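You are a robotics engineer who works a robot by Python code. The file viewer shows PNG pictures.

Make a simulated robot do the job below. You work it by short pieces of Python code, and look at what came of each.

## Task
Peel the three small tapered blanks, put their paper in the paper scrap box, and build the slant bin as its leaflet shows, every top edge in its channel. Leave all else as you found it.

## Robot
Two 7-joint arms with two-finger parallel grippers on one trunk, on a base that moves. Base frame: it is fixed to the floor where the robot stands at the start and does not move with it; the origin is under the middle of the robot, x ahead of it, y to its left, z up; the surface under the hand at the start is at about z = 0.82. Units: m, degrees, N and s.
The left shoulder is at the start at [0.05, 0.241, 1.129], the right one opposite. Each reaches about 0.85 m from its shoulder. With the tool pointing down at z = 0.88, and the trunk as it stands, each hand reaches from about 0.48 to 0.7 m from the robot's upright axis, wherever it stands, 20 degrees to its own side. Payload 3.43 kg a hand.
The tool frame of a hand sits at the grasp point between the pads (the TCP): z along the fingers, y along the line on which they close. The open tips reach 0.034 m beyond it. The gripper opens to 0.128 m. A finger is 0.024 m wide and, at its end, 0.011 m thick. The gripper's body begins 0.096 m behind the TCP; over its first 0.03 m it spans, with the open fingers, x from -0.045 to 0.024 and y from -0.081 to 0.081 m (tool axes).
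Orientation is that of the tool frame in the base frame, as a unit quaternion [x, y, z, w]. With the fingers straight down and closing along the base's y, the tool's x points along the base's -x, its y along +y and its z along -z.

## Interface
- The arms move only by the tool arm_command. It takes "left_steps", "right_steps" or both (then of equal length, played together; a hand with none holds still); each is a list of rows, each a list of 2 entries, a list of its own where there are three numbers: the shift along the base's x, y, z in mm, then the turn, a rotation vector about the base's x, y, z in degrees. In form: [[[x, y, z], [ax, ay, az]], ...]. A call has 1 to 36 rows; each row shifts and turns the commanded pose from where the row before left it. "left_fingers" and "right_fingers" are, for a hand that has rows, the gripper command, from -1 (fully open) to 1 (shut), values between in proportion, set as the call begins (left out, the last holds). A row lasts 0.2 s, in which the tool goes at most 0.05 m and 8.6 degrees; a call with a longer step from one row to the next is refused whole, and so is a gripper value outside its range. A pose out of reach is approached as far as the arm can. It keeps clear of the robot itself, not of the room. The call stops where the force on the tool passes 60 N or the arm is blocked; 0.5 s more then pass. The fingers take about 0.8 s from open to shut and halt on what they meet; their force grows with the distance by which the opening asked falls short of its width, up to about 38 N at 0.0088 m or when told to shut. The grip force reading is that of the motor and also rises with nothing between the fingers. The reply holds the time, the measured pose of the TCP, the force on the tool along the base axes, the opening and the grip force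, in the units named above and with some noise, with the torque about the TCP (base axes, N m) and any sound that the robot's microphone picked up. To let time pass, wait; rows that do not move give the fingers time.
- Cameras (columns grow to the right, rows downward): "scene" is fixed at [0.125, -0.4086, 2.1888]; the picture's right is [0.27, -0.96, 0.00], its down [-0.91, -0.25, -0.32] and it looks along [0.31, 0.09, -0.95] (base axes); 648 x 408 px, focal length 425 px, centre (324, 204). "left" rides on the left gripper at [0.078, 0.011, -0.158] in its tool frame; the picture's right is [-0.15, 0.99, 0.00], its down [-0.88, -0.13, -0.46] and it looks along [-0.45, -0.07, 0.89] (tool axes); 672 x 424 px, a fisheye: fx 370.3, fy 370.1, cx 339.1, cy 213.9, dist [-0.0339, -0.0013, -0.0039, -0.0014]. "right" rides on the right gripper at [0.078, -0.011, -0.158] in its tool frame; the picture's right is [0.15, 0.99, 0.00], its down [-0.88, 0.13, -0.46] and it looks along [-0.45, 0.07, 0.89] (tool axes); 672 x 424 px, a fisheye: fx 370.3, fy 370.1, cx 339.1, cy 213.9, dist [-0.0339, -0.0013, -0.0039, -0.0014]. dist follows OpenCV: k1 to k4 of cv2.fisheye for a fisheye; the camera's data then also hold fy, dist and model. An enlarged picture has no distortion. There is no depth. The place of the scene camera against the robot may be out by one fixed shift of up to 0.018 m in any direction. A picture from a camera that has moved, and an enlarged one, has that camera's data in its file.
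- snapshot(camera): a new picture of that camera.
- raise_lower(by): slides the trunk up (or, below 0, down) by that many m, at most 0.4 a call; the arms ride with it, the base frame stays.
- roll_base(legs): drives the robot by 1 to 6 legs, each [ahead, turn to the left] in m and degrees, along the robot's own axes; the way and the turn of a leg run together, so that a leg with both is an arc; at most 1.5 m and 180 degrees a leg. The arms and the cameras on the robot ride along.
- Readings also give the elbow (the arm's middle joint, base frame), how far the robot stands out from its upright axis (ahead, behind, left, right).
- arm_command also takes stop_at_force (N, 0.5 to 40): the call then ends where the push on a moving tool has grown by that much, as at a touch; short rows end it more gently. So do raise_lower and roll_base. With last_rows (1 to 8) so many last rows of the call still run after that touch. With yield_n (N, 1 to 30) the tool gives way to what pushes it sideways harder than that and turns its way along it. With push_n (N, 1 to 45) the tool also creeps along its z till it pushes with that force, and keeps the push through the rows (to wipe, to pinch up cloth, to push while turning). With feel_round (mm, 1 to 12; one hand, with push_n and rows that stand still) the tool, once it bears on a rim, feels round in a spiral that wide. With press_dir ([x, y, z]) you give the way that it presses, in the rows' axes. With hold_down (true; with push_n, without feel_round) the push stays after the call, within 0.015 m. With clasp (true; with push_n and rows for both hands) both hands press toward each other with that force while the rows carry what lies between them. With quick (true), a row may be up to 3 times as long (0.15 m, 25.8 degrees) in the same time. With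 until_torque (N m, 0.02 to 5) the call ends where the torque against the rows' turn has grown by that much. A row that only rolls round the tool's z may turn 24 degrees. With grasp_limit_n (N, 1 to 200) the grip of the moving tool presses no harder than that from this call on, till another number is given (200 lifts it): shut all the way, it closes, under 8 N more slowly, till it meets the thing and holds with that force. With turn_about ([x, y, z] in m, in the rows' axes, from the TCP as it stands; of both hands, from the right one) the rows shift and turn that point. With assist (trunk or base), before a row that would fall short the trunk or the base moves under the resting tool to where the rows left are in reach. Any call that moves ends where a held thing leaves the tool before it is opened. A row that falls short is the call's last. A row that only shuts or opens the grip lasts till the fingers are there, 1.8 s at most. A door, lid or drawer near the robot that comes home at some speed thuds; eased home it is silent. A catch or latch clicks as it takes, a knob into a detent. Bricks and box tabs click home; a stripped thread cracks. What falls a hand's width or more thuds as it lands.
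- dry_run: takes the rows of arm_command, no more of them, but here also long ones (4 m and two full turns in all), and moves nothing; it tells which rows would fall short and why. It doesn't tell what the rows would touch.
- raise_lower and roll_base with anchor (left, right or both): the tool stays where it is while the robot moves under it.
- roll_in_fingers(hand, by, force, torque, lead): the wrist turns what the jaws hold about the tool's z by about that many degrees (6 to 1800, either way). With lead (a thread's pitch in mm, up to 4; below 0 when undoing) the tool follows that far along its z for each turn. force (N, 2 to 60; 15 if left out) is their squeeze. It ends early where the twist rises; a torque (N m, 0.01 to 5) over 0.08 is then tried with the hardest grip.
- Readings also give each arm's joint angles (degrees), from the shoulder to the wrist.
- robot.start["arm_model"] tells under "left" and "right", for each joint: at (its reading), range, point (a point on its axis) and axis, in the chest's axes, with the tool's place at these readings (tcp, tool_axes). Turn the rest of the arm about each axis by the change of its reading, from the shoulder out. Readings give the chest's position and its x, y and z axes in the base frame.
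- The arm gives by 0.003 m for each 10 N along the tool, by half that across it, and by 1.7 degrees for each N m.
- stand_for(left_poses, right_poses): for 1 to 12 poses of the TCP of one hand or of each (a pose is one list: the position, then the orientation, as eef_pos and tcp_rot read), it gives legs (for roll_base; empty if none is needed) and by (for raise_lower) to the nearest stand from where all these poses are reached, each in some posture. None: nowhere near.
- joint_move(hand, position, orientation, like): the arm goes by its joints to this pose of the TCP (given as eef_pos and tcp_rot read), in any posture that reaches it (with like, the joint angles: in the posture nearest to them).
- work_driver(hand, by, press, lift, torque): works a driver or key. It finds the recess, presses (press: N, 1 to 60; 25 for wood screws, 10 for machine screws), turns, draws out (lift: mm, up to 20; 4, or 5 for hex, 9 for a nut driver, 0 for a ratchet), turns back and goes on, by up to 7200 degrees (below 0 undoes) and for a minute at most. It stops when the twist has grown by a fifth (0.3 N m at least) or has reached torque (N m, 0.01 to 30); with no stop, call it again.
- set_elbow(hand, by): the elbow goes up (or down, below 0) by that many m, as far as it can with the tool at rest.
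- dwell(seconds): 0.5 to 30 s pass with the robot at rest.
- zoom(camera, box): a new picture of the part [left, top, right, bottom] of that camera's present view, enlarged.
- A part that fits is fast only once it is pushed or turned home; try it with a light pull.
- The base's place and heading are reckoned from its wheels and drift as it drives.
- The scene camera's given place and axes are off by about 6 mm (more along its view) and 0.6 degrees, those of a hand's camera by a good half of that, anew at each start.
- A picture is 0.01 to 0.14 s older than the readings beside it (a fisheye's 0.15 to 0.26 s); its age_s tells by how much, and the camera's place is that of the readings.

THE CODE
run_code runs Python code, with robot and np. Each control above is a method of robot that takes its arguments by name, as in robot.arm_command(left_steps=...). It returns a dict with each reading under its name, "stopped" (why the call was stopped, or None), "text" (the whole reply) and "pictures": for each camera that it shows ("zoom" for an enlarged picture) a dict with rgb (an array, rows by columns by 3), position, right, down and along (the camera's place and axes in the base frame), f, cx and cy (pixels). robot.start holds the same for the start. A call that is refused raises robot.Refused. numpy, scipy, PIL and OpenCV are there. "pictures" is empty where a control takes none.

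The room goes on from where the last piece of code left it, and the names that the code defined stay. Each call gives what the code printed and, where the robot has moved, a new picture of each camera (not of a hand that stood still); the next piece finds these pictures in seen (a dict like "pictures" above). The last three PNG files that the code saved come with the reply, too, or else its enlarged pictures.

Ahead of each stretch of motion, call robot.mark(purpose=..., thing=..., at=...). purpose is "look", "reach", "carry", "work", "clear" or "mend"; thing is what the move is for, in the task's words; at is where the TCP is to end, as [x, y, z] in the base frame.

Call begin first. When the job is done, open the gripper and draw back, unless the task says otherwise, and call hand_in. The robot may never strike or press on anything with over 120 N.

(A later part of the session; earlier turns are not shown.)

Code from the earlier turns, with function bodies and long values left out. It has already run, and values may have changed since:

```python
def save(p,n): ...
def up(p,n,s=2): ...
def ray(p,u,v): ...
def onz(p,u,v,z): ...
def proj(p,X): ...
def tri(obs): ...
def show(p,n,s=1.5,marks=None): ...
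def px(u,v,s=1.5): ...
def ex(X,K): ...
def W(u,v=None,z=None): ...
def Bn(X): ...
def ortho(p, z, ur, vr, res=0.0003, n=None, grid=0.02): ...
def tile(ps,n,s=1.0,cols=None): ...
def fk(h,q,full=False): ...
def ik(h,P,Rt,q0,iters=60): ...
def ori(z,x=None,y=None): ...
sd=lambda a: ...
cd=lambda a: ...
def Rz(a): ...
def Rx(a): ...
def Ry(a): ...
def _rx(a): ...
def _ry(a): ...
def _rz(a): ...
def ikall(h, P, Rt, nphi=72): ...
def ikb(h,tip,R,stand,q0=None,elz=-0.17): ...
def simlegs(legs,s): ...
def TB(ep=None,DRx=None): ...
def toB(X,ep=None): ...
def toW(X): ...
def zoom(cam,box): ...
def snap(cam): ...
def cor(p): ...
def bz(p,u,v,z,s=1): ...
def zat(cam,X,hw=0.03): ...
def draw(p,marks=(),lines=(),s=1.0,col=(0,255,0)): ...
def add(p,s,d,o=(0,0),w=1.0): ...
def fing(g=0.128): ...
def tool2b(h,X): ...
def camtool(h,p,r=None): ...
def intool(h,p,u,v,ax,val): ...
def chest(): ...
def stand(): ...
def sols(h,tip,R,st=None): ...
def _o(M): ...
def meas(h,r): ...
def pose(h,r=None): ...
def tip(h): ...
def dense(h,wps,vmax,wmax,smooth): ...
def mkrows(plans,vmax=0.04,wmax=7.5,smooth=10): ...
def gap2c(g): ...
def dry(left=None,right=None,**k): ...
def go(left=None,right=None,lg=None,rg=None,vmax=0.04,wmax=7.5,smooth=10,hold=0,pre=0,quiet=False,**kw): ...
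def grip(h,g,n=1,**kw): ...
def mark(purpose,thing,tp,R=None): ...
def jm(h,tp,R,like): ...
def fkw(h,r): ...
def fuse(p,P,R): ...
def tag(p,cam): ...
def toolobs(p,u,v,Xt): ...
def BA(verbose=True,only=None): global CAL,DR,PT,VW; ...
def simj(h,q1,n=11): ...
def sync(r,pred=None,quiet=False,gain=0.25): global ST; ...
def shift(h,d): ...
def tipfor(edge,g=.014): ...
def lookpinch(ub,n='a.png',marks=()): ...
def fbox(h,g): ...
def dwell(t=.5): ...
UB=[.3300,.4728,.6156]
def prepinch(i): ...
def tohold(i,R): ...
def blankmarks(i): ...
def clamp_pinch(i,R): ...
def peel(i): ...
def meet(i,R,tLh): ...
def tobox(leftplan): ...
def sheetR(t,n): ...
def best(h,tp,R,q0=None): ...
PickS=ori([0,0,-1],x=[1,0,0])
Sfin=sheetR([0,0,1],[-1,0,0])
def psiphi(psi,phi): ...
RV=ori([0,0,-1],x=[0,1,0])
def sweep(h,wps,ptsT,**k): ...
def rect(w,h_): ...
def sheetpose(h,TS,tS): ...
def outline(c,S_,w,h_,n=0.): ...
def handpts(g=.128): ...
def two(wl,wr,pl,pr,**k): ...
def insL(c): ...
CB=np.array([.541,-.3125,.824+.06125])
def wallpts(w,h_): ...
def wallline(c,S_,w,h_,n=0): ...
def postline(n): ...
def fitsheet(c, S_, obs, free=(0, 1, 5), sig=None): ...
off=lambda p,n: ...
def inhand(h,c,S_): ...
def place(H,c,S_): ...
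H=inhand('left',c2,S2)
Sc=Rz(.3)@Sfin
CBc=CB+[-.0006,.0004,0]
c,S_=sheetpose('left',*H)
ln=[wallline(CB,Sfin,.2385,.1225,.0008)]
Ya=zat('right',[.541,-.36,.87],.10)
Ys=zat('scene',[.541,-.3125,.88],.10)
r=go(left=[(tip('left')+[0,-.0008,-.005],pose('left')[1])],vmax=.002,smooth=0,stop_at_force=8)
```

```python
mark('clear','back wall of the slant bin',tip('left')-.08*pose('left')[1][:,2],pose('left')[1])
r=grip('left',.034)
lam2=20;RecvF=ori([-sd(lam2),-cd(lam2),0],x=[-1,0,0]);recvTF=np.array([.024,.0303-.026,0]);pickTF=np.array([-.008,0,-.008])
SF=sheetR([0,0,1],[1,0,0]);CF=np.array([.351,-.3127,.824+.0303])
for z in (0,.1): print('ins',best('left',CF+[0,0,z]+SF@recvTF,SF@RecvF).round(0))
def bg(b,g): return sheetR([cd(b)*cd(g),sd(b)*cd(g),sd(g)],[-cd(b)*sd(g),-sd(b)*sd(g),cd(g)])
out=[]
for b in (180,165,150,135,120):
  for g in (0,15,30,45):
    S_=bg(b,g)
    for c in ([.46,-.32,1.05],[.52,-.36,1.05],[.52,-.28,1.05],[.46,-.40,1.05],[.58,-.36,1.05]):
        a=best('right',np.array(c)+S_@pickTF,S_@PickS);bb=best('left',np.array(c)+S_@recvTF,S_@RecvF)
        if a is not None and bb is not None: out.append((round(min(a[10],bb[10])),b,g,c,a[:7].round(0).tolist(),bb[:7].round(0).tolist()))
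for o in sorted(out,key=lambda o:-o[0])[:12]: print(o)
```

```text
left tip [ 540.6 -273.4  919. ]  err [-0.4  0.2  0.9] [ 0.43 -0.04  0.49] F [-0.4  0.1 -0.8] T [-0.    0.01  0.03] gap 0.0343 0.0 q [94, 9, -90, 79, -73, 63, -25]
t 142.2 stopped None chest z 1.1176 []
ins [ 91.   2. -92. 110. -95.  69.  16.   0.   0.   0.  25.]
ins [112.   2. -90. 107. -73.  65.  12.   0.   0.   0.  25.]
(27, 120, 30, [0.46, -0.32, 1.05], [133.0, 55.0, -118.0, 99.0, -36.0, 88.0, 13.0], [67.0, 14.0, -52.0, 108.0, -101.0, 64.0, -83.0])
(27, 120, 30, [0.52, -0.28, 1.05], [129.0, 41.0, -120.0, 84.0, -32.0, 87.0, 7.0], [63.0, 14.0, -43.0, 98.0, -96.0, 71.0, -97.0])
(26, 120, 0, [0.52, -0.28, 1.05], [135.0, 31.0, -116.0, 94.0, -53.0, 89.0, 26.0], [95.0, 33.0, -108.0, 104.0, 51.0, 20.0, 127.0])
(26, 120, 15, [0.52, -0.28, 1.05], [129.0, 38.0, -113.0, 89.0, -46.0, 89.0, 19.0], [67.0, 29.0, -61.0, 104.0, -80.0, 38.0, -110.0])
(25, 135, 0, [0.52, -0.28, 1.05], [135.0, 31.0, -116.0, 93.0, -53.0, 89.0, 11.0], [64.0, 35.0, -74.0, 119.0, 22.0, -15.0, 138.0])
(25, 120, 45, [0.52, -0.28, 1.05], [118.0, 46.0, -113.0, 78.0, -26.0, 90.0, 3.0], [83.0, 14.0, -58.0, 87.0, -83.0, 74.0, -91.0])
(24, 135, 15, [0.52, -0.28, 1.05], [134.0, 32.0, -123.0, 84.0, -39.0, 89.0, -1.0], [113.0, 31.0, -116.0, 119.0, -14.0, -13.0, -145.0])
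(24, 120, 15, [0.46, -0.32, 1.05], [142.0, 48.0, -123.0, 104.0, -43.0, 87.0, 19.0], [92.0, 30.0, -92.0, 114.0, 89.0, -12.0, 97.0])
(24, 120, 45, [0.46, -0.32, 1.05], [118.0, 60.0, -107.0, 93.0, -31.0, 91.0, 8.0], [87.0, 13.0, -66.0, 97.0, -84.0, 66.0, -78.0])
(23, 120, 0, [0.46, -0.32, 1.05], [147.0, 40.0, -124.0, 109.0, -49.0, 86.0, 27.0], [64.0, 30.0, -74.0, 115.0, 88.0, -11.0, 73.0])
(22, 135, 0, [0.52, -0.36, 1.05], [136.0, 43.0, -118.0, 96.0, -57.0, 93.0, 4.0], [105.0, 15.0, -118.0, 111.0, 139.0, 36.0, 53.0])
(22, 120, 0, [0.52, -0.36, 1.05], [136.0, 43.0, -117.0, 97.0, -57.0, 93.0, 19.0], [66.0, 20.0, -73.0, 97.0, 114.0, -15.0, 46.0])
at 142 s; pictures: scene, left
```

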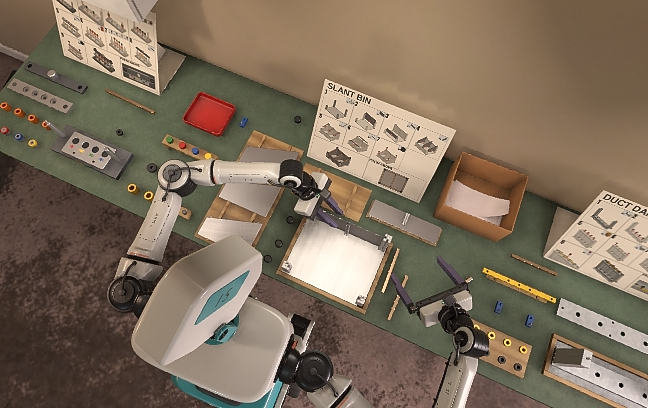

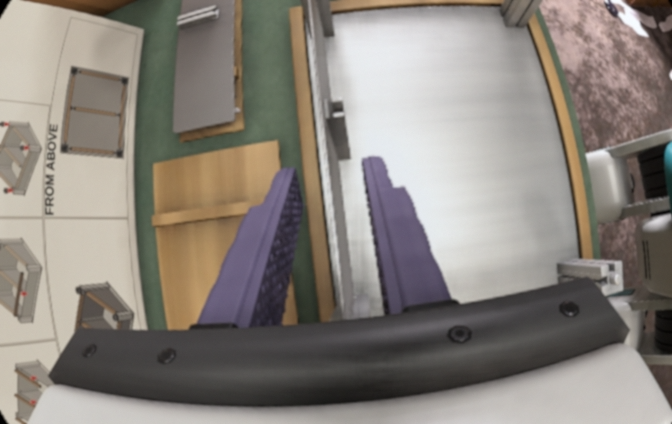

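```python
SH=bg(120,45);cH=np.array([.49,-.31,1.05]);RLw=SH@RecvF;tLw=cH+SH@recvTF
Rl=pose('left')[1]
wl=[(tip('left')-.085*Rl[:,2],Rl),(tLw-.13*RLw[:,2],RLw)]
wr=[([.60,-.52,1.03],ori([.2,.2,-.9],x=[.3,1,0])),([.6533,-.481,.95],RV),([.6533,-.4806,.858],RV,.028)]
two(wl,wr,handpts(.034),handpts());sweep('right',wr,handpts());sweep('left',wl,handpts(.034))
rows,_=mkrows({'left':wl,'right':wr});t=robot.dry_run(left_steps=rows['left'],right_steps=rows['right'])['text'];print(t)
if 'every row' in t:
    mark('reach','front wall of the slant bin',[.6533,-.4806,.8255],RV)
    r=go(left=wl,right=wr,rg=.078,hold=1)
    w2=[[.6228,-.3535,.8345],[.6235,-.5917,.8345],[.6839,-.5917,.8345],[.6836,-.3535,.8345],[.6228,-.3535,.8345]]
    Ya=zat('right',[.653,-.46,.8345],.06);Ys=zat('scene',[.541,-.3125,.90],.10)
    tile([draw(Ya,lines=[w2]),draw(Ys,lines=ln)],'a.png')
```

```text
hand to hand [251, 251, 254, 264, 271, 274, 275, 275, 241, 213, 209, 220, 238, 243]
{'leaflet': 30, 'zmin': 858, 'FL': 315, 'FR': 138, 'BL': 233, 'BR': 34, 'other': 198}
{'leaflet': 209, 'zmin': 919, 'FL': 143, 'FR': 218, 'BL': 43, 'BR': 154, 'other': 283}
every row is in reach
left tip [ 504.7 -198.4 1139.6]  err [-0.1  0.2  0.4] [-0.47 -0.31  0.46] F [-0.6 -0.1 -0.3] T [-0.    0.02 -0.03] gap 0.0343 0.0 q [97, 28, -64, 94, -65, 72, -89]
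right tip [ 653.7 -480.6  858.1]  err [1.6 0.1 0.6] [ 0.06  0.18 -0.06] F [ 0.  -0.3  0. ] T [ 0.02 -0.02  0.  ] gap 0.0775 0.0 q [83, 43, -77, 64, -98, 96, -68]
t 145.7 stopped None chest z 1.1274 []
at 146 s; pictures: scene, right, left, a.png
```

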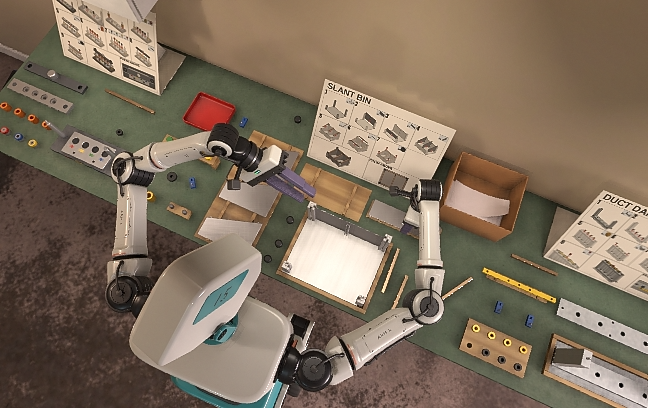

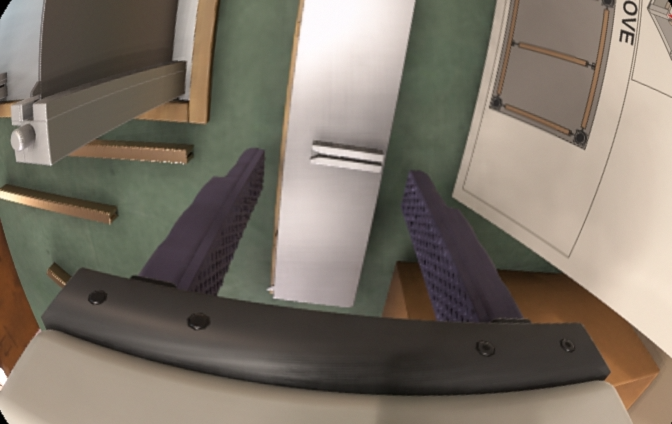

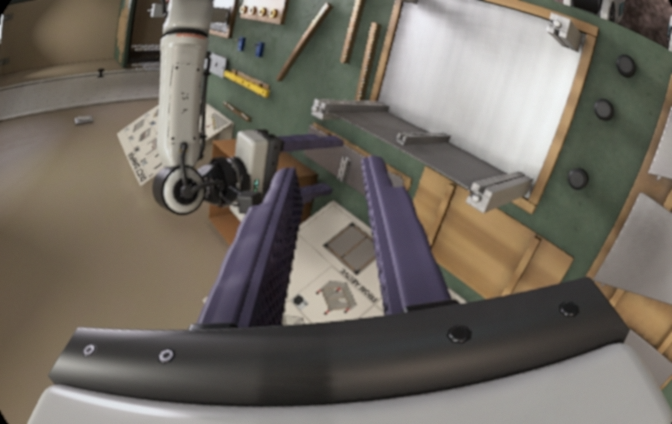

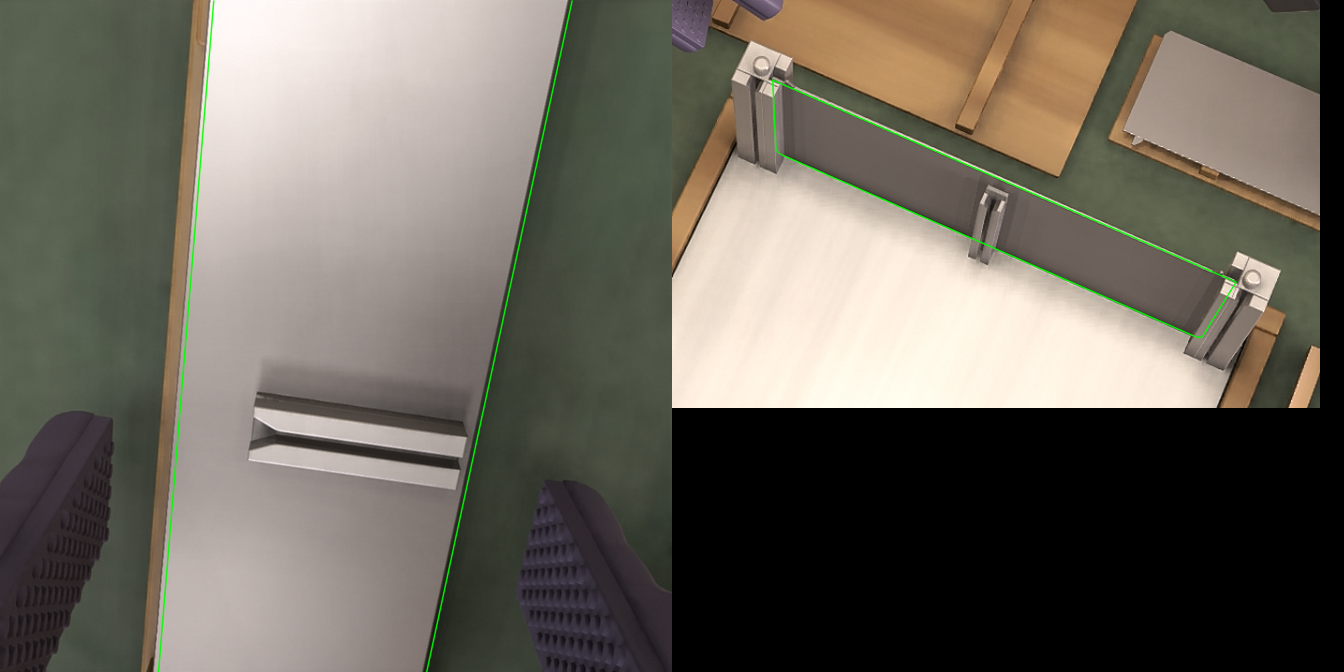

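```python
shift('right',[.8,0,0])
r=go(right=[([.6533,-.4806,.8255],RV)],vmax=.018,smooth=6)
r=grip('right',0)
ptsF=(rect(.2385,.0605)-pickTF)@PickS
wr=[([.6533,-.4806,.90],RV),([.635,-.47,1.0],RV),([.58,-.42,1.06],Rz(-25)@RV),(cH+SH@pickTF,SH@PickS)]
wl=[(tLw-.125*RLw[:,2],RLw,.0004),(tLw-.056*RLw[:,2],RLw,.015)]
sweep('right',wr,np.vstack([ptsF,handpts(.06)]));two(wl,wr,handpts(.034),np.vstack([ptsF,handpts(.06)]))
rows,_=mkrows({'left':wl,'right':wr});t=robot.dry_run(left_steps=rows['left'],right_steps=rows['right'])['text'];print(len(rows['left']),t)
```

```text
right tip [ 653.1 -480.9  825.6]  err [-0.6 -1.4  0.5] [ 0.02  0.17 -0.06] F [-0.4  0.3 -1.2] T [-0.04 -0.02  0.  ] gap 0.0775 0.0 q [80, 44, -77, 64, -99, 92, -68]
t 147.0 stopped None chest z 1.1274 []
right tip [ 653.1 -480.9  825.6]  err [-0.3 -1.   0.2] [ 0.01  0.09 -0.03] F [0.  0.2 0. ] T [-0.05  0.03  0.01] gap 0.0602 37.8 q [80, 44, -77, 64, -99, 92, -68]
t 148.0 stopped None chest z 1.1274 []
{'leaflet': 47, 'zmin': 826, 'FL': 217, 'FR': 137, 'BL': 109, 'BR': 22, 'other': 97}
hand to hand [258, 251, 231, 213, 204, 188, 162, 142, 130, 120, 97, 67, 45, 39]
20 every row is in reach
at 148 s; pictures: scene, right
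```

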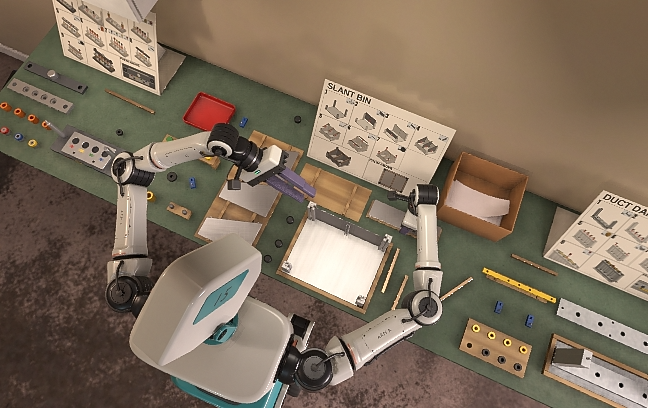

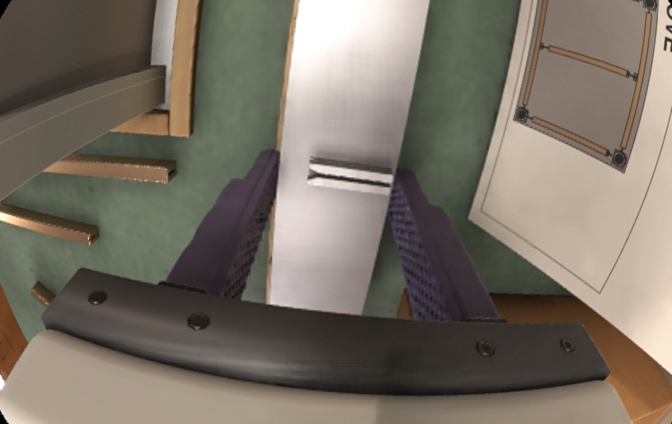

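```python
mark('carry','front wall of the slant bin',*wr[-1][:2])
r=go(left=wl,right=wr,hold=2)
c,S_=sheetpose('right',PickS,pickTF)
Ya=zat('left',c+S_@[0,.03,0],.09);Ys=zat('scene',c,.13)
tile([draw(Ya,lines=[outline(c,S_,.2385,.0605)]),draw(Ys,lines=[outline(c,S_,.2385,.0605)])],'a.png')
```

```text
left tip [ 507.5 -253.5 1090.3]  err [0.6 0.1 0. ] [-0.08 -0.12  0.2 ] F [-0.1  0.3  0.1] T [ 0.02 -0.02 -0.02] gap 0.0343 0.1 q [94, 22, -69, 94, -71, 65, -87]
right tip [ 480.4 -309.2 1044.1]  err [ 0.6 -0.3 -0.8] [-0.13 -0.07  0.21] F [ 0.4  0.1 -1.6] T [-0.09 -0.02  0.  ] gap 0.0602 38.0 q [105, 55, -93, 86, -37, 95, 10]
t 152.5 stopped None chest z 1.1275 []
at 153 s; pictures: scene, right, left, a.png
```

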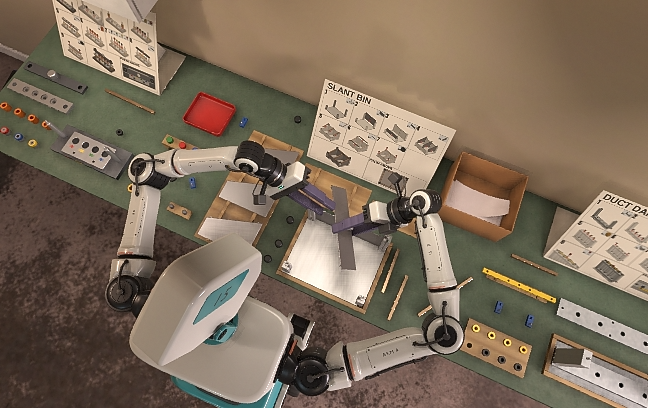

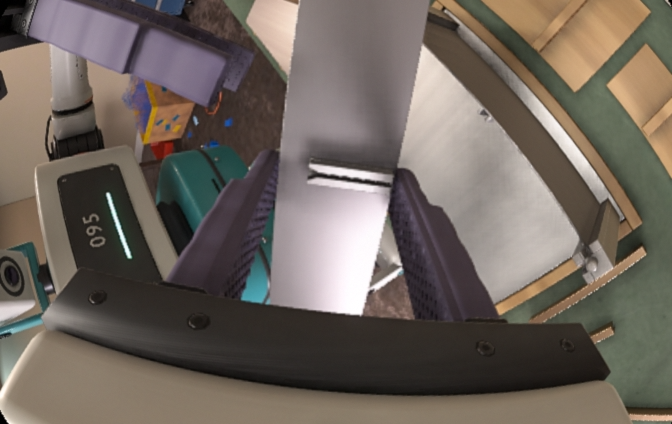

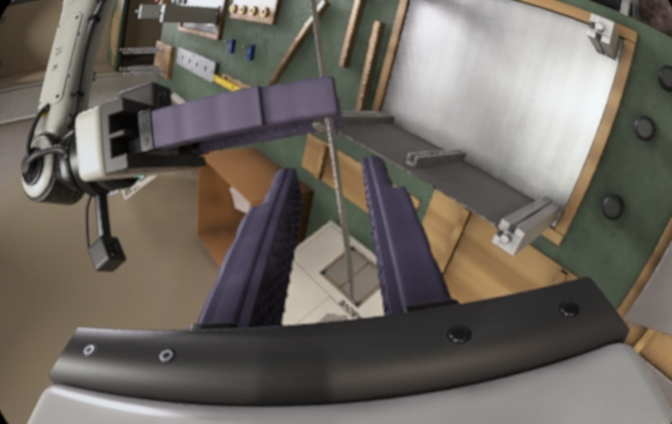

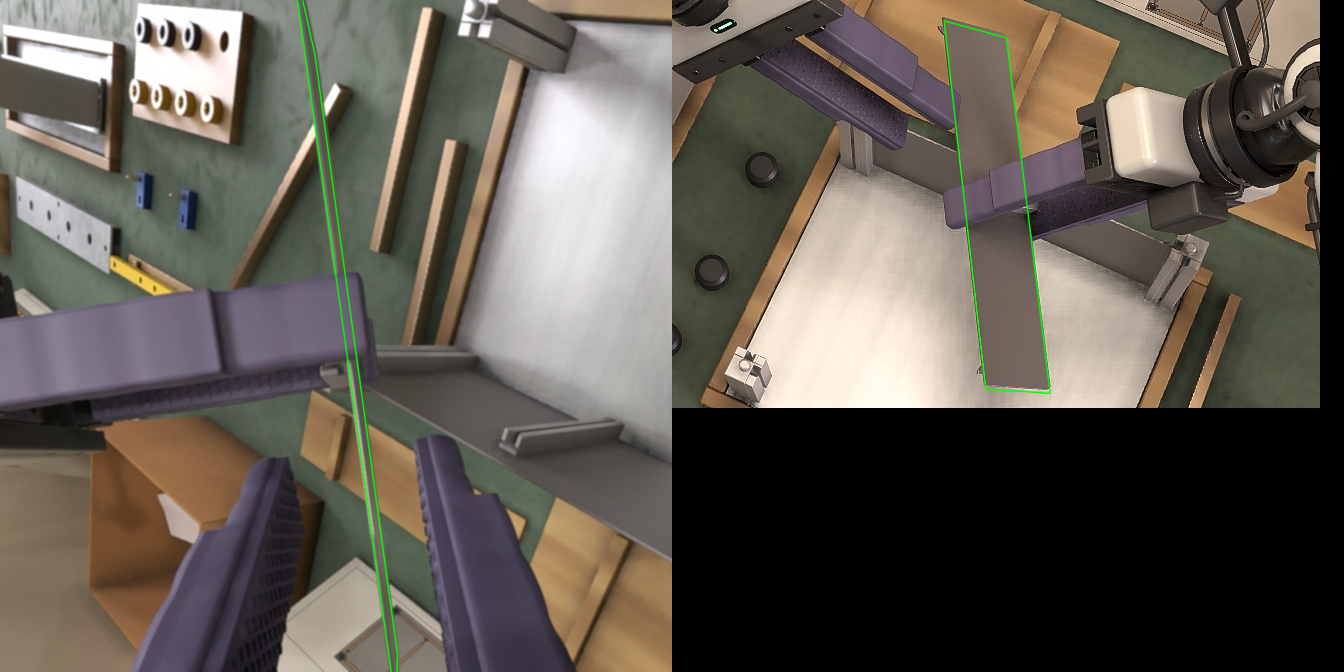

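```python
recvTF=np.array([.024,.0005,0])
tLw=c+S_@(recvTF+[.0005,0,.0003]);RLw=S_@RecvF
mark('reach','front wall of the slant bin',tLw,RLw)
r=go(left=[(tLw,RLw)],vmax=.025,smooth=6)
r=grip('left',0)
Rr=pose('right')[1];mark('clear','front wall of the slant bin',tip('right')-.06*Rr[:,2],Rr)
r=grip('right',.078)
BL_=np.array([[.08925,0,0],[.08925,.120,0],[-.08925,.0623,0],[-.08925,0,0]])
PickB=ori([0,0,-1],x=[1,0,0]);pickTB=np.array([.0046,.0482,-.008])
recvTB=np.array([.038,.071,0]);SB=sheetR([0,0,1],[0,-1,0]);SL=sheetR([1,0,0],[0,0,1]);print(SB[:,0],SL[:,0])
for i in range(3): print('pick',best('left',np.array([UB[i],.0426,.8335])+SL@pickTB,SL@PickB).round(0))
for xs in (-1,1):
    RecvB=ori([0,-1,0],x=[xs,0,0])
    for v in (-.1876,-.4376):
        for z in (.824,.97): print('ins',xs,best('right',np.array([.446,v,z])+SB@recvTB,SB@RecvB).round(0))
    out=[]
    for psi in (0,-20,-40,-60,-80):
      for phi in (0,15,30,45):
        S_=psiphi(psi,phi)
        for c in ([.5,-.15,1.0],[.56,-.15,1.0],[.56,-.08,1.0],[.5,-.08,1.0],[.6,-.2,1.02]):
            a=best('left',np.array(c)+S_@pickTB,S_@PickB);bb=best('right',np.array(c)+S_@recvTB,S_@RecvB)
            if a is not None and bb is not None: out.append((round(min(a[10],bb[10])),psi,phi,c,a[:7].round(0).tolist(),bb[:7].round(0).tolist()))
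    for o in sorted(out,key=lambda o:-o[0])[:7]: print(o)
```

```text
left tip [ 511.4 -297.6 1050.3]  err [ 0.5  0.4 -0.3] [-0.08 -0.04  0.07] F [-0.1 -0.5  0.2] T [ 0.04  0.03 -0.02] gap 0.0343 0.1 q [91, 16, -73, 91, -77, 60, -86]
t 153.8 stopped None chest z 1.1275 []
left tip [ 511.4 -297.6 1050.3]  err [ 0.5  0.4 -0.2] [-0.09 -0.05  0.04] F [-0.4  0.3 -0.2] T [-0.08 -0.09 -0.01] gap 0.0008 38.1 q [91, 16, -73, 92, -77, 60, -86]
right tip [ 480.4 -309.2 1044.1]  err [ 0.5 -0.5 -0.4] [-0.04  0.05  0.08] F [-0.1 -0.2 -1.9] T [ 0.01  0.02 -0.01] gap 0.0602 38.1 q [105, 55, -93, 86, -37, 95, 10]
t 154.6 stopped None chest z 1.1275 []
right tip [ 480.4 -309.2 1044.1]  err [ 0.4 -0.6 -0.5] [-0.04 -0.02  0.07] F [ 0.3  0.2 -1. ] T [-0.01 -0.02 -0.05] gap 0.0784 0.0 q [105, 56, -93, 86, -37, 95, 10]
t 155.4 stopped None chest z 1.1275 []
[ 1.  0. -0.] [ 0. -1.  0.]
pick [  66.   48.  -72.  132. -101.  100.  -13.    0.    0.   -0.   12.]
pick [ 101.   36. -110.   99.  -83.   75.  -32.    0.    0.    0.   37.]
pick [  93.   16. -105.   51.  -78.   81.  -59.    0.    0.    0.   34.]
ins -1 [ 111.   22. -108.  102.  -72.   77. -102.    0.   -0.    0.   38.]
ins -1 [ 133.   18. -112.   92.  -49.   84. -113.    0.   -0.    0.   31.]
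ins -1 [ 122.   63. -121.  114.  -78.   82. -131.    0.   -1.    0.   26.]
ins -1 [ 140.   57. -120.  104.  -62.   97. -135.    0.   -0.    0.   18.]
(40, -80, 45, [0.56, -0.08, 1.0], [81.0, 36.0, -61.0, 95.0, -76.0, 73.0, -115.0], [93.0, 37.0, -73.0, 90.0, -57.0, 75.0, 47.0])
(37, -80, 30, [0.56, -0.15, 1.0], [61.0, 26.0, -41.0, 99.0, -89.0, 72.0, -115.0], [117.0, 38.0, -98.0, 89.0, -47.0, 78.0, 43.0])
(37, -80, 30, [0.56, -0.08, 1.0], [60.0, 36.0, -38.0, 100.0, -79.0, 73.0, -122.0], [111.0, 28.0, -91.0, 84.0, -53.0, 78.0, 51.0])
(37, -80, 45, [0.56, -0.15, 1.0], [80.0, 25.0, -60.0, 93.0, -84.0, 73.0, -108.0], [96.0, 48.0, -78.0, 91.0, -50.0, 78.0, 39.0])
(36, -80, 45, [0.5, -0.15, 1.0], [79.0, 30.0, -59.0, 108.0, -86.0, 73.0, -98.0], [95.0, 55.0, -76.0, 106.0, -51.0, 74.0, 46.0])
(34, -80, 45, [0.5, -0.08, 1.0], [70.0, 37.0, -47.0, 110.0, -83.0, 80.0, -105.0], [83.0, 40.0, -59.0, 105.0, -65.0, 78.0, 60.0])
(34, -80, 45, [0.6, -0.2, 1.02], [84.0, 13.0, -59.0, 76.0, -87.0, 76.0, -112.0], [120.0, 45.0, -113.0, 77.0, -28.0, 78.0, 18.0])
ins 1 [ 111.   22. -108.  102.  -72.   77.   78.    0.   -0.    0.   38.]
ins 1 [ 133.   18. -112.   92.  -49.   84.   67.    0.   -0.    0.   31.]
ins 1 [ 122.   63. -121.  114.  -78.   82.   49.    0.   -1.    0.   26.]
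ins 1 [ 140.   57. -120.  104.  -62.   97.   45.    0.   -0.    0.   18.]
(39, -80, 45, [0.56, -0.08, 1.0], [81.0, 36.0, -61.0, 95.0, -76.0, 73.0, -115.0], [93.0, 37.0, -73.0, 90.0, -57.0, 75.0, -133.0])
(37, -80, 30, [0.56, -0.08, 1.0], [60.0, 36.0, -38.0, 100.0, -79.0, 73.0, -122.0], [111.0, 28.0, -91.0, 84.0, -53.0, 78.0, -129.0])
(36, -80, 45, [0.5, -0.15, 1.0], [79.0, 30.0, -59.0, 108.0, -86.0, 73.0, -98.0], [95.0, 55.0, -76.0, 106.0, -51.0, 74.0, -134.0])
(35, -80, 30, [0.56, -0.15, 1.0], [61.0, 26.0, -41.0, 99.0, -89.0, 72.0, -115.0], [117.0, 38.0, -98.0, 89.0, -47.0, 78.0, -137.0])
(34, -80, 45, [0.5, -0.08, 1.0], [70.0, 37.0, -47.0, 110.0, -83.0, 80.0, -105.0], [83.0, 40.0, -59.0, 105.0, -65.0, 78.0, -120.0])
(33, -80, 15, [0.56, -0.15, 1.0], [58.0, 38.0, -49.0, 102.0, -70.0, 49.0, -130.0], [129.0, 24.0, -110.0, 83.0, -45.0, 82.0, -134.0])
(32, -80, 15, [0.56, -0.08, 1.0], [57.0, 47.0, -47.0, 101.0, -57.0, 54.0, -140.0], [128.0, 12.0, -110.0, 75.0, -41.0, 79.0, -132.0])
at 155 s; pictures: scene, right, left
```

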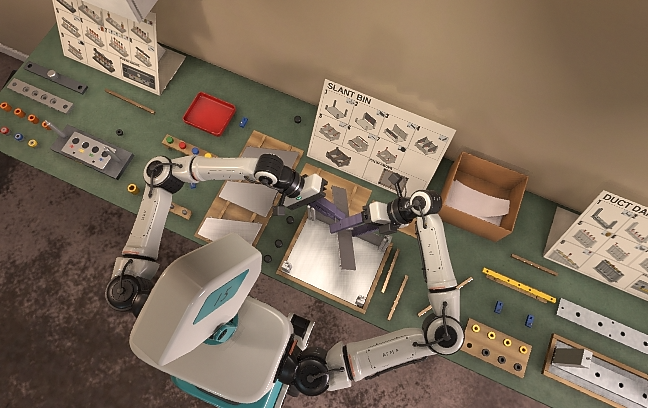

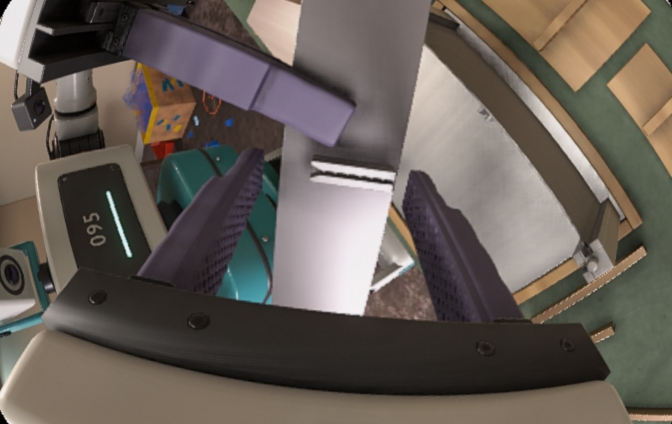

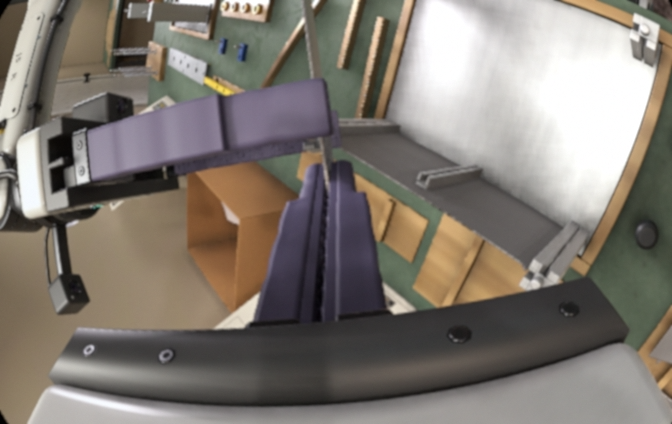

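```python
RecvB=ori([0,-1,0],x=[-1,0,0])
for psi in (-30,-45,-60):
    out=[]
    for phi in (15,25,35,45):
        S_=psiphi(psi,phi)
        for c in ([.5,-.15,1.0],[.56,-.15,1.0],[.52,-.1,1.0],[.5,-.2,1.02],[.46,-.12,1.0],[.54,-.2,1.02]):
            a=best('left',np.array(c)+S_@pickTB,S_@PickB);bb=best('right',np.array(c)+S_@recvTB,S_@RecvB)
            if a is not None and bb is not None: out.append((round(min(a[10],bb[10])),psi,phi,c,a[:7].round(0).tolist(),bb[:7].round(0).tolist()))
    for o in sorted(out,key=lambda o:-o[0])[:3]: print(o)
```

```text
(13, -30, 35, [0.5, -0.15, 1.0], [65.0, 16.0, -54.0, 131.0, -144.0, 99.0, -39.0], [125.0, 12.0, -134.0, 55.0, -12.0, 102.0, -27.0])
(12, -30, 25, [0.5, -0.2, 1.02], [79.0, 16.0, -71.0, 132.0, -151.0, 91.0, -21.0], [132.0, 21.0, -127.0, 68.0, -24.0, 100.0, -21.0])
(12, -30, 45, [0.46, -0.12, 1.0], [79.0, 23.0, -58.0, 132.0, -123.0, 100.0, -29.0], [122.0, 12.0, -134.0, 59.0, -4.0, 101.0, -26.0])
(20, -45, 45, [0.5, -0.15, 1.0], [78.0, 24.0, -58.0, 121.0, -117.0, 85.0, -50.0], [119.0, 26.0, -123.0, 66.0, -15.0, 95.0, -12.0])
(20, -45, 45, [0.52, -0.1, 1.0], [70.0, 29.0, -48.0, 121.0, -116.0, 88.0, -60.0], [117.0, 16.0, -126.0, 55.0, -9.0, 95.0, -13.0])
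(19, -45, 25, [0.56, -0.15, 1.0], [67.0, 35.0, -60.0, 125.0, -134.0, 60.0, -52.0], [125.0, 15.0, -123.0, 58.0, -25.0, 95.0, -8.0])
(28, -60, 45, [0.52, -0.1, 1.0], [70.0, 32.0, -47.0, 116.0, -103.0, 81.0, -79.0], [116.0, 32.0, -110.0, 77.0, -23.0, 79.0, 9.0])
(27, -60, 25, [0.56, -0.15, 1.0], [113.0, 42.0, -111.0, 117.0, 76.0, -14.0, 119.0], [126.0, 24.0, -116.0, 72.0, -32.0, 86.0, 13.0])
(27, -60, 35, [0.56, -0.15, 1.0], [67.0, 28.0, -49.0, 111.0, -109.0, 69.0, -82.0], [118.0, 29.0, -111.0, 69.0, -31.0, 88.0, 9.0])
at 155 s; pictures: none, as the robot has not moved
```

```python
SHB=psiphi(-62,42);cHB=np.array([.53,-.12,1.02]);RRw=SHB@RecvB;tRw=cHB+SHB@recvTB
H=(RecvF,recvTF)
a=tip('left');Rl=pose('left')[1]
wl=[(a+[0,.001,0],Rl,.0004),(place(H,CF+[.02,.01,.13],SF)[0],Rz(-12)@SF@RecvF),(*place(H,CF+[0,0,.082],SF),.02)]
wr=[(tip('right')-.07*Rr[:,2],Rr),([.58,-.36,1.16],RRw),(tRw-.15*RRw[:,2],RRw,.012)]
ptsL=(rect(.2385,.0605)-recvTF)@RecvF
sweep('left',wl,np.vstack([ptsL,handpts(0)]));sweep('right',wr,handpts(.06));two(wl,wr,np.vstack([ptsL,handpts(0)]),handpts(.078))
rows,_=mkrows({'left':wl,'right':wr});t=robot.dry_run(left_steps=rows['left'],right_steps=rows['right'])['text'];print(len(rows['left']),t)
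if 'every row' in t:
    mark('carry','front wall of the slant bin',*place(H,CF,SF))
    r=go(left=wl,right=wr,hold=2)
    c,S_=sheetpose('left',*H);ln=[wallline(c,S_,.2385,.0605),postline('FL'),postline('FR')]
    Ya=zat('left',[.351,-.43,.905],.03);Ys=zat('scene',[.351,-.43,.93],.03);Yt=zat('scene',[.351,-.195,.93],.03)
    tile([draw(Ya,lines=ln)],'a.png');tile([draw(Yt,lines=ln),draw(Ys,lines=ln)],'b.png')
```

```text
{'leaflet': 239, 'zmin': 906, 'FL': 4, 'FR': 4, 'BL': 37, 'BR': 119, 'other': 1}
{'leaflet': 294, 'zmin': 1017, 'FL': 217, 'FR': 199, 'BL': 149, 'BR': 111, 'other': 44}
hand to hand [21, 19, 42, 79, 77, 88, 90, 94, 96, 96, 103, 121, 143, 150]
16 right hand would fall short: row 6 (row 6: joint 3, 6 at its end (1 is at the shoulder); short by 0.009 m and 0.0 degrees; another posture of the arm reaches the last pose; with assist the robot looks for a place from which the rows are in reach)
at 155 s; pictures: scene
```

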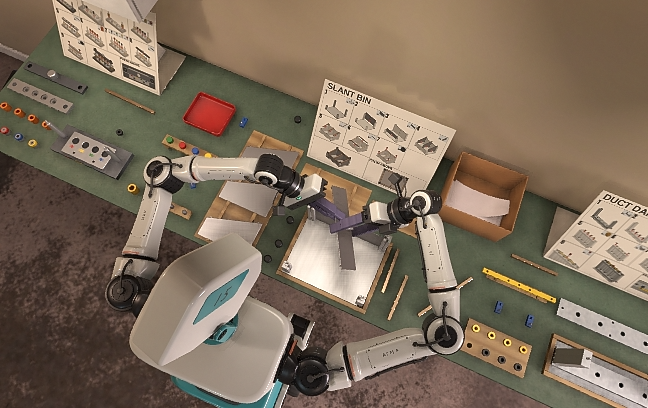

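```python
wr=[(tip('right')-.06*Rr[:,2],Rr),([.535,-.335,1.115],RRw),(tRw-.12*RRw[:,2],RRw,.008)]
two(wl,wr,np.vstack([ptsL,handpts(0)]),handpts(.078))
def ok(**pl):
    rows,_=mkrows(pl);n=len(next(iter(rows.values())));t=robot.dry_run(**{h+'_steps':v[:36] for h,v in rows.items()})['text'];print(n,t);return 'every row' in t
if ok(left=wl,right=wr):
    mark('carry','front wall of the slant bin',*place(H,CF,SF))
    r=go(left=wl,right=wr,hold=2)
    c,S_=sheetpose('left',*H);ln=[wallline(c,S_,.2385,.0605),postline('FL'),postline('FR')]
    Ya=zat('left',[.351,-.43,.905],.03);Ys=zat('scene',[.351,-.43,.93],.03);Yt=zat('scene',[.351,-.195,.93],.03)
    tile([draw(Ya,lines=ln)],'a.png');tile([draw(Yt,lines=ln),draw(Ys,lines=ln)],'b.png')
```

```text
hand to hand [21, 20, 54, 70, 53, 43, 42, 52, 67, 69, 78, 99, 123, 131]
17 every row is in reach
left tip [ 350.9 -288.7  936.8]  err [-0.4  0.1 -0.1] [ 0.04 -0.04  0.08] F [ 0.1 -0.1 -0. ] T [0.04 0.01 0.02] gap 0.0008 37.7 q [108, 2, -93, 109, -78, 63, 14]
right tip [ 556.2 -250.8 1162.1]  err [-0.6 -0.6  0.6] [0.09 0.29 0.26] F [-0.2  0.4 -0.1] T [-0.01 -0.01  0.  ] gap 0.0784 0.1 q [115, 29, -90, 50, -36, 109, 14]
t 159.3 stopped None chest z 1.1253 []
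at 159 s; pictures: scene, right, left, a.png, b.png
```

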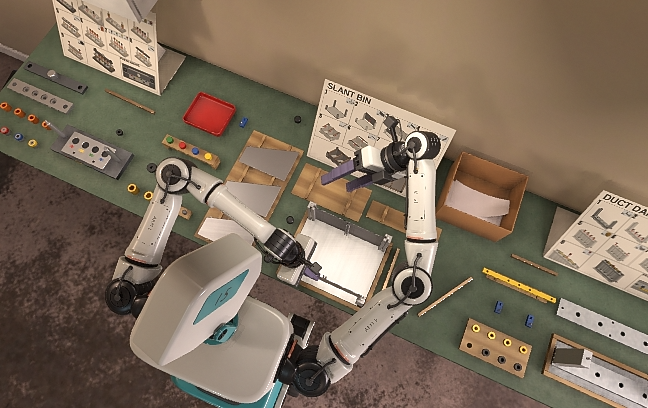

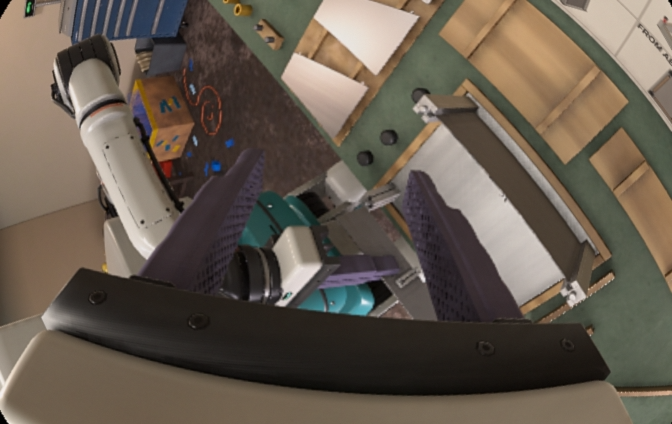

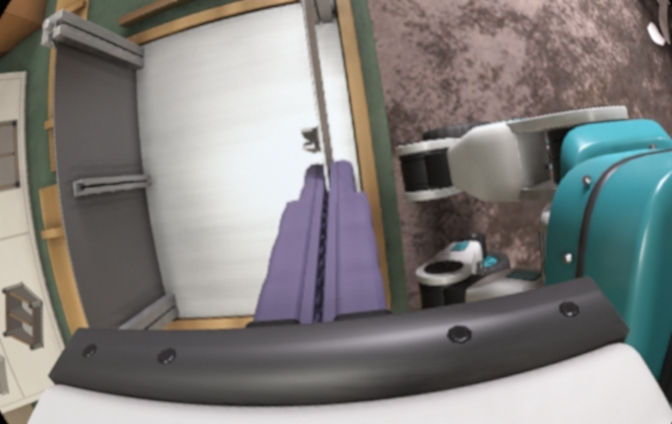

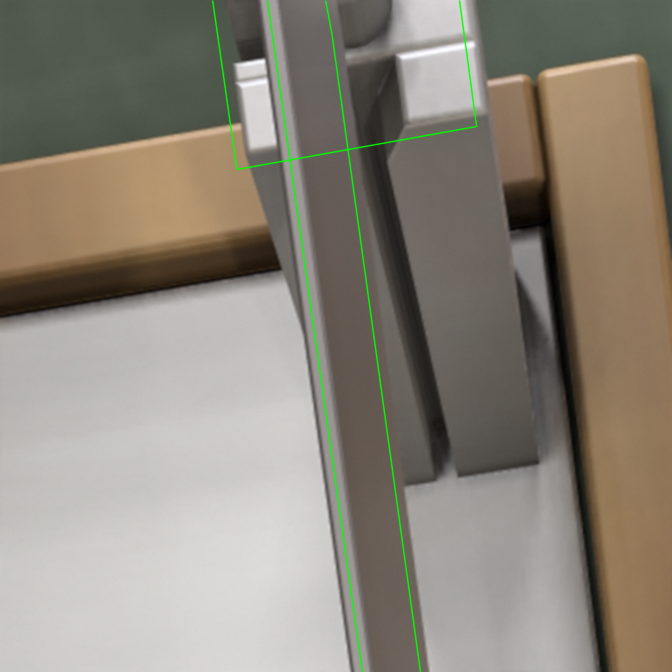

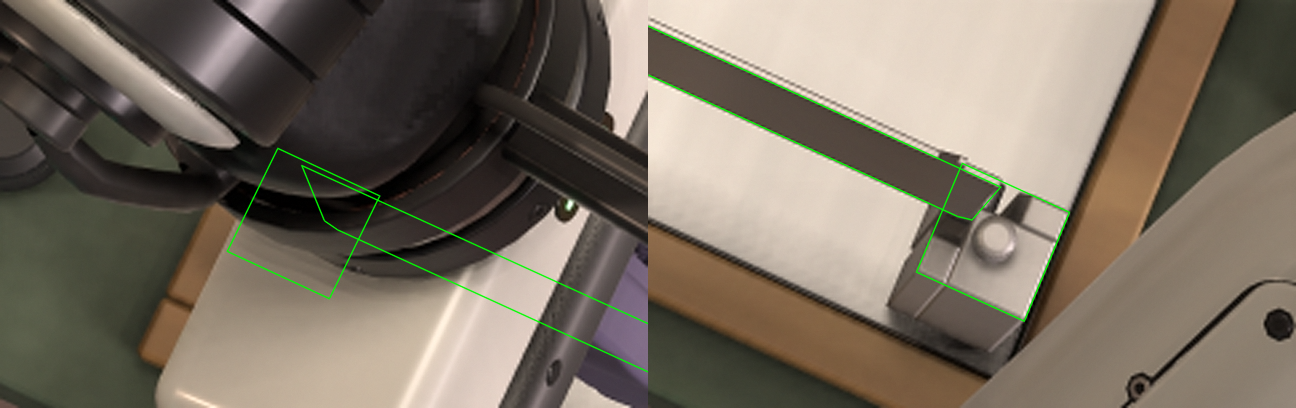

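```python
Ya=zat('right',[.351,-.197,.91],.03);tile([draw(Ya,lines=ln)],'a.png')
```

```text
at 159 s; pictures: a.png
```

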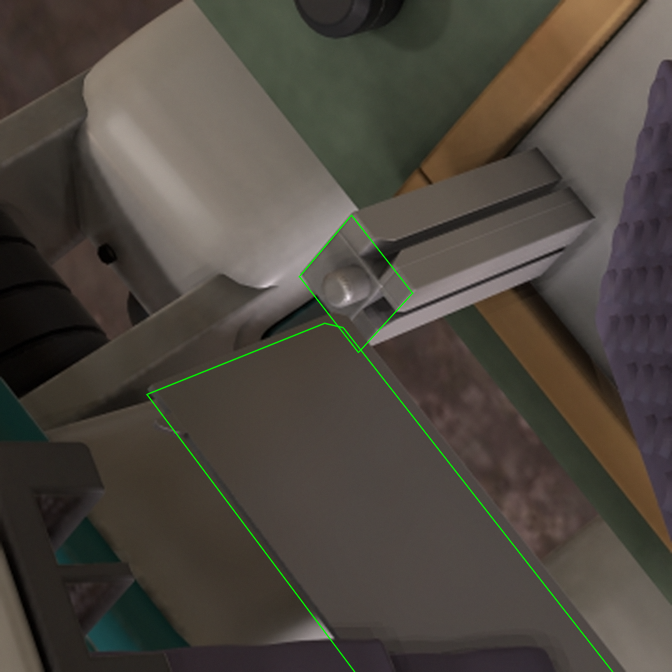

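```python
shift('left',[.6,0,0])
r=go(left=[place(H,CF+[0,0,-.006],SF)],vmax=.012,smooth=3,stop_at_force=8)
c,S_=sheetpose('left',*H);print('bottom z',c[2]-.0303)
ln=[wallline(CF,SF,.2385,.0605)]
tile([draw(zat('right',[.351,-.25,.86],.09),lines=ln),draw(zat('scene',[.351,-.38,.86],.06),lines=ln)],'a.png',s=.8)
```

```text
left tip [ 351.4 -289.6  854.5]  err [ 0.4 -0.9  5.7] [-0.08 -0.05  0.01] F [0.2 1.6 0.9] T [-0.12  0.02 -0.01] gap 0.0008 38.1 q [101, 0, -102, 110, -89, 56, 17]
t 163.6 stopped stopped in row 8 (left hand): the force on the tool changed by as much as was asked; the commanded pose now lies on the row's line, as far along as the tool got chest z 1.1252 ["stopped in row 8 (left hand): the force on the tool changed by as much as was asked; the commanded pose now lies on the row's line, as far along as the tool got"]
bottom z 0.8237012102851567
at 164 s; pictures: scene, left, a.png
```

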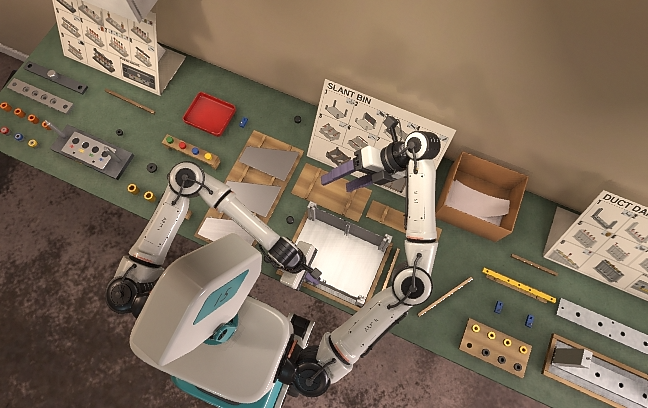

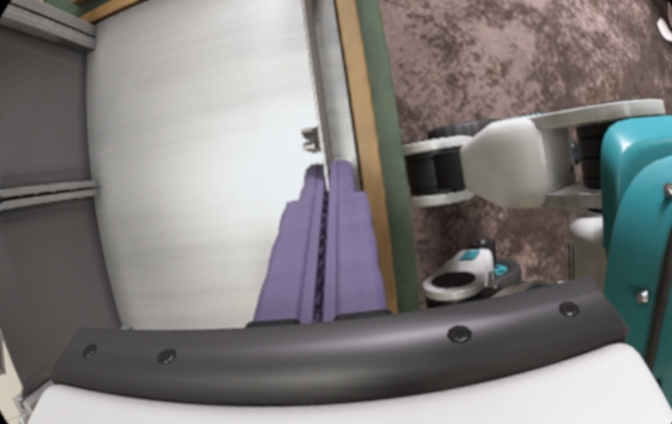

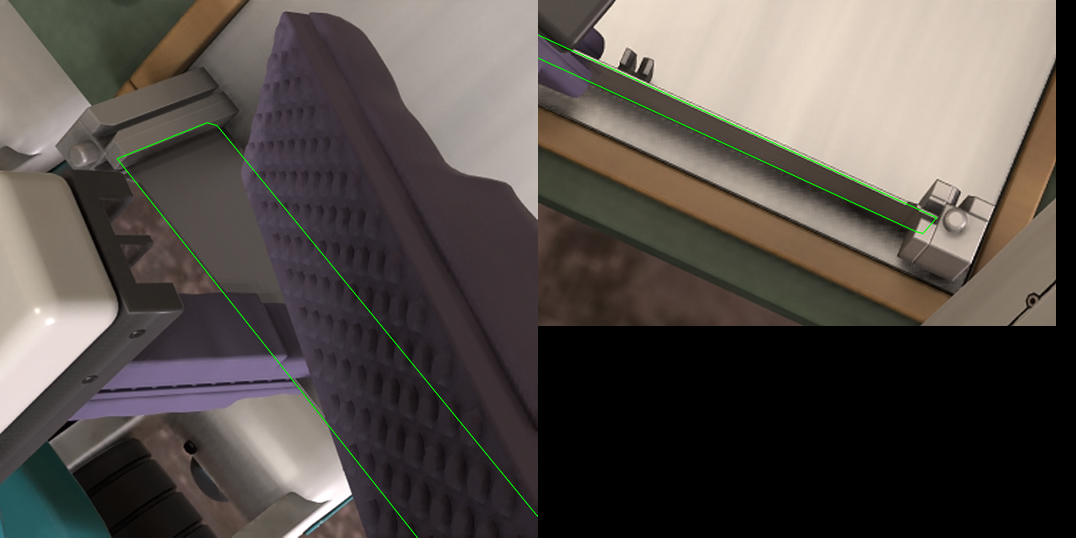

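```python
Rl=pose('left')[1];mark('clear','front wall of the slant bin',tip('left')-.08*Rl[:,2],Rl)
r=grip('left',.110)
def blankO(i): return np.array([UB[i],.0426,.8335])
RPk=SL@PickB
def blankline(c,S_,n=0): return [c+S_@(p+[0,0,n]) for p in list(BL_)+[BL_[0]]]
t0=blankO(0)+SL@pickTB
wl=[(tip('left')-.085*Rl[:,2],Rl),([.375,-.06,.95],RPk),(t0+[0,0,.08],RPk),(t0+[0,0,.03],RPk,.028)]
sweep('left',wl,handpts(.11))
if ok(left=wl+[(t0,RPk)]):
    mark('reach','first tapered blank',t0,RPk)
    r=go(left=wl,hold=1)
    ln=[blankline(blankO(i),SL,.0007) for i in range(3)]
    tile([draw(zat('left',t0,.09),lines=ln),draw(zat('scene',[.60,.04,.834],.13),lines=ln)],'a.png')
```

```text
left tip [ 351.4 -289.6  854.5]  err [-0.8  1.  -0.2] [-0.04 -0.04 -0.01] F [-0.  -0.   0.3] T [ 0.06  0.03 -0.02] gap 0.1104 0.1 q [101, 0, -102, 110, -89, 56, 18]
t 165.2 stopped None chest z 1.1253 []
{'leaflet': 339, 'zmin': 854, 'FL': 57, 'FR': 146, 'BL': 98, 'BR': 179, 'other': 136}
15 every row is in reach
left tip [378.1  38.3 855.2]  err [-0.4  1.1 -1.3] [0.12 0.03 0.02] F [1.5 0.6 0.3] T [ 0.02 -0.01  0.  ] gap 0.1104 0.0 q [105, 49, -107, 132, -86, 79, -11]
t 168.5 stopped None chest z 1.1269 []
at 169 s; pictures: scene, left, a.png
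```

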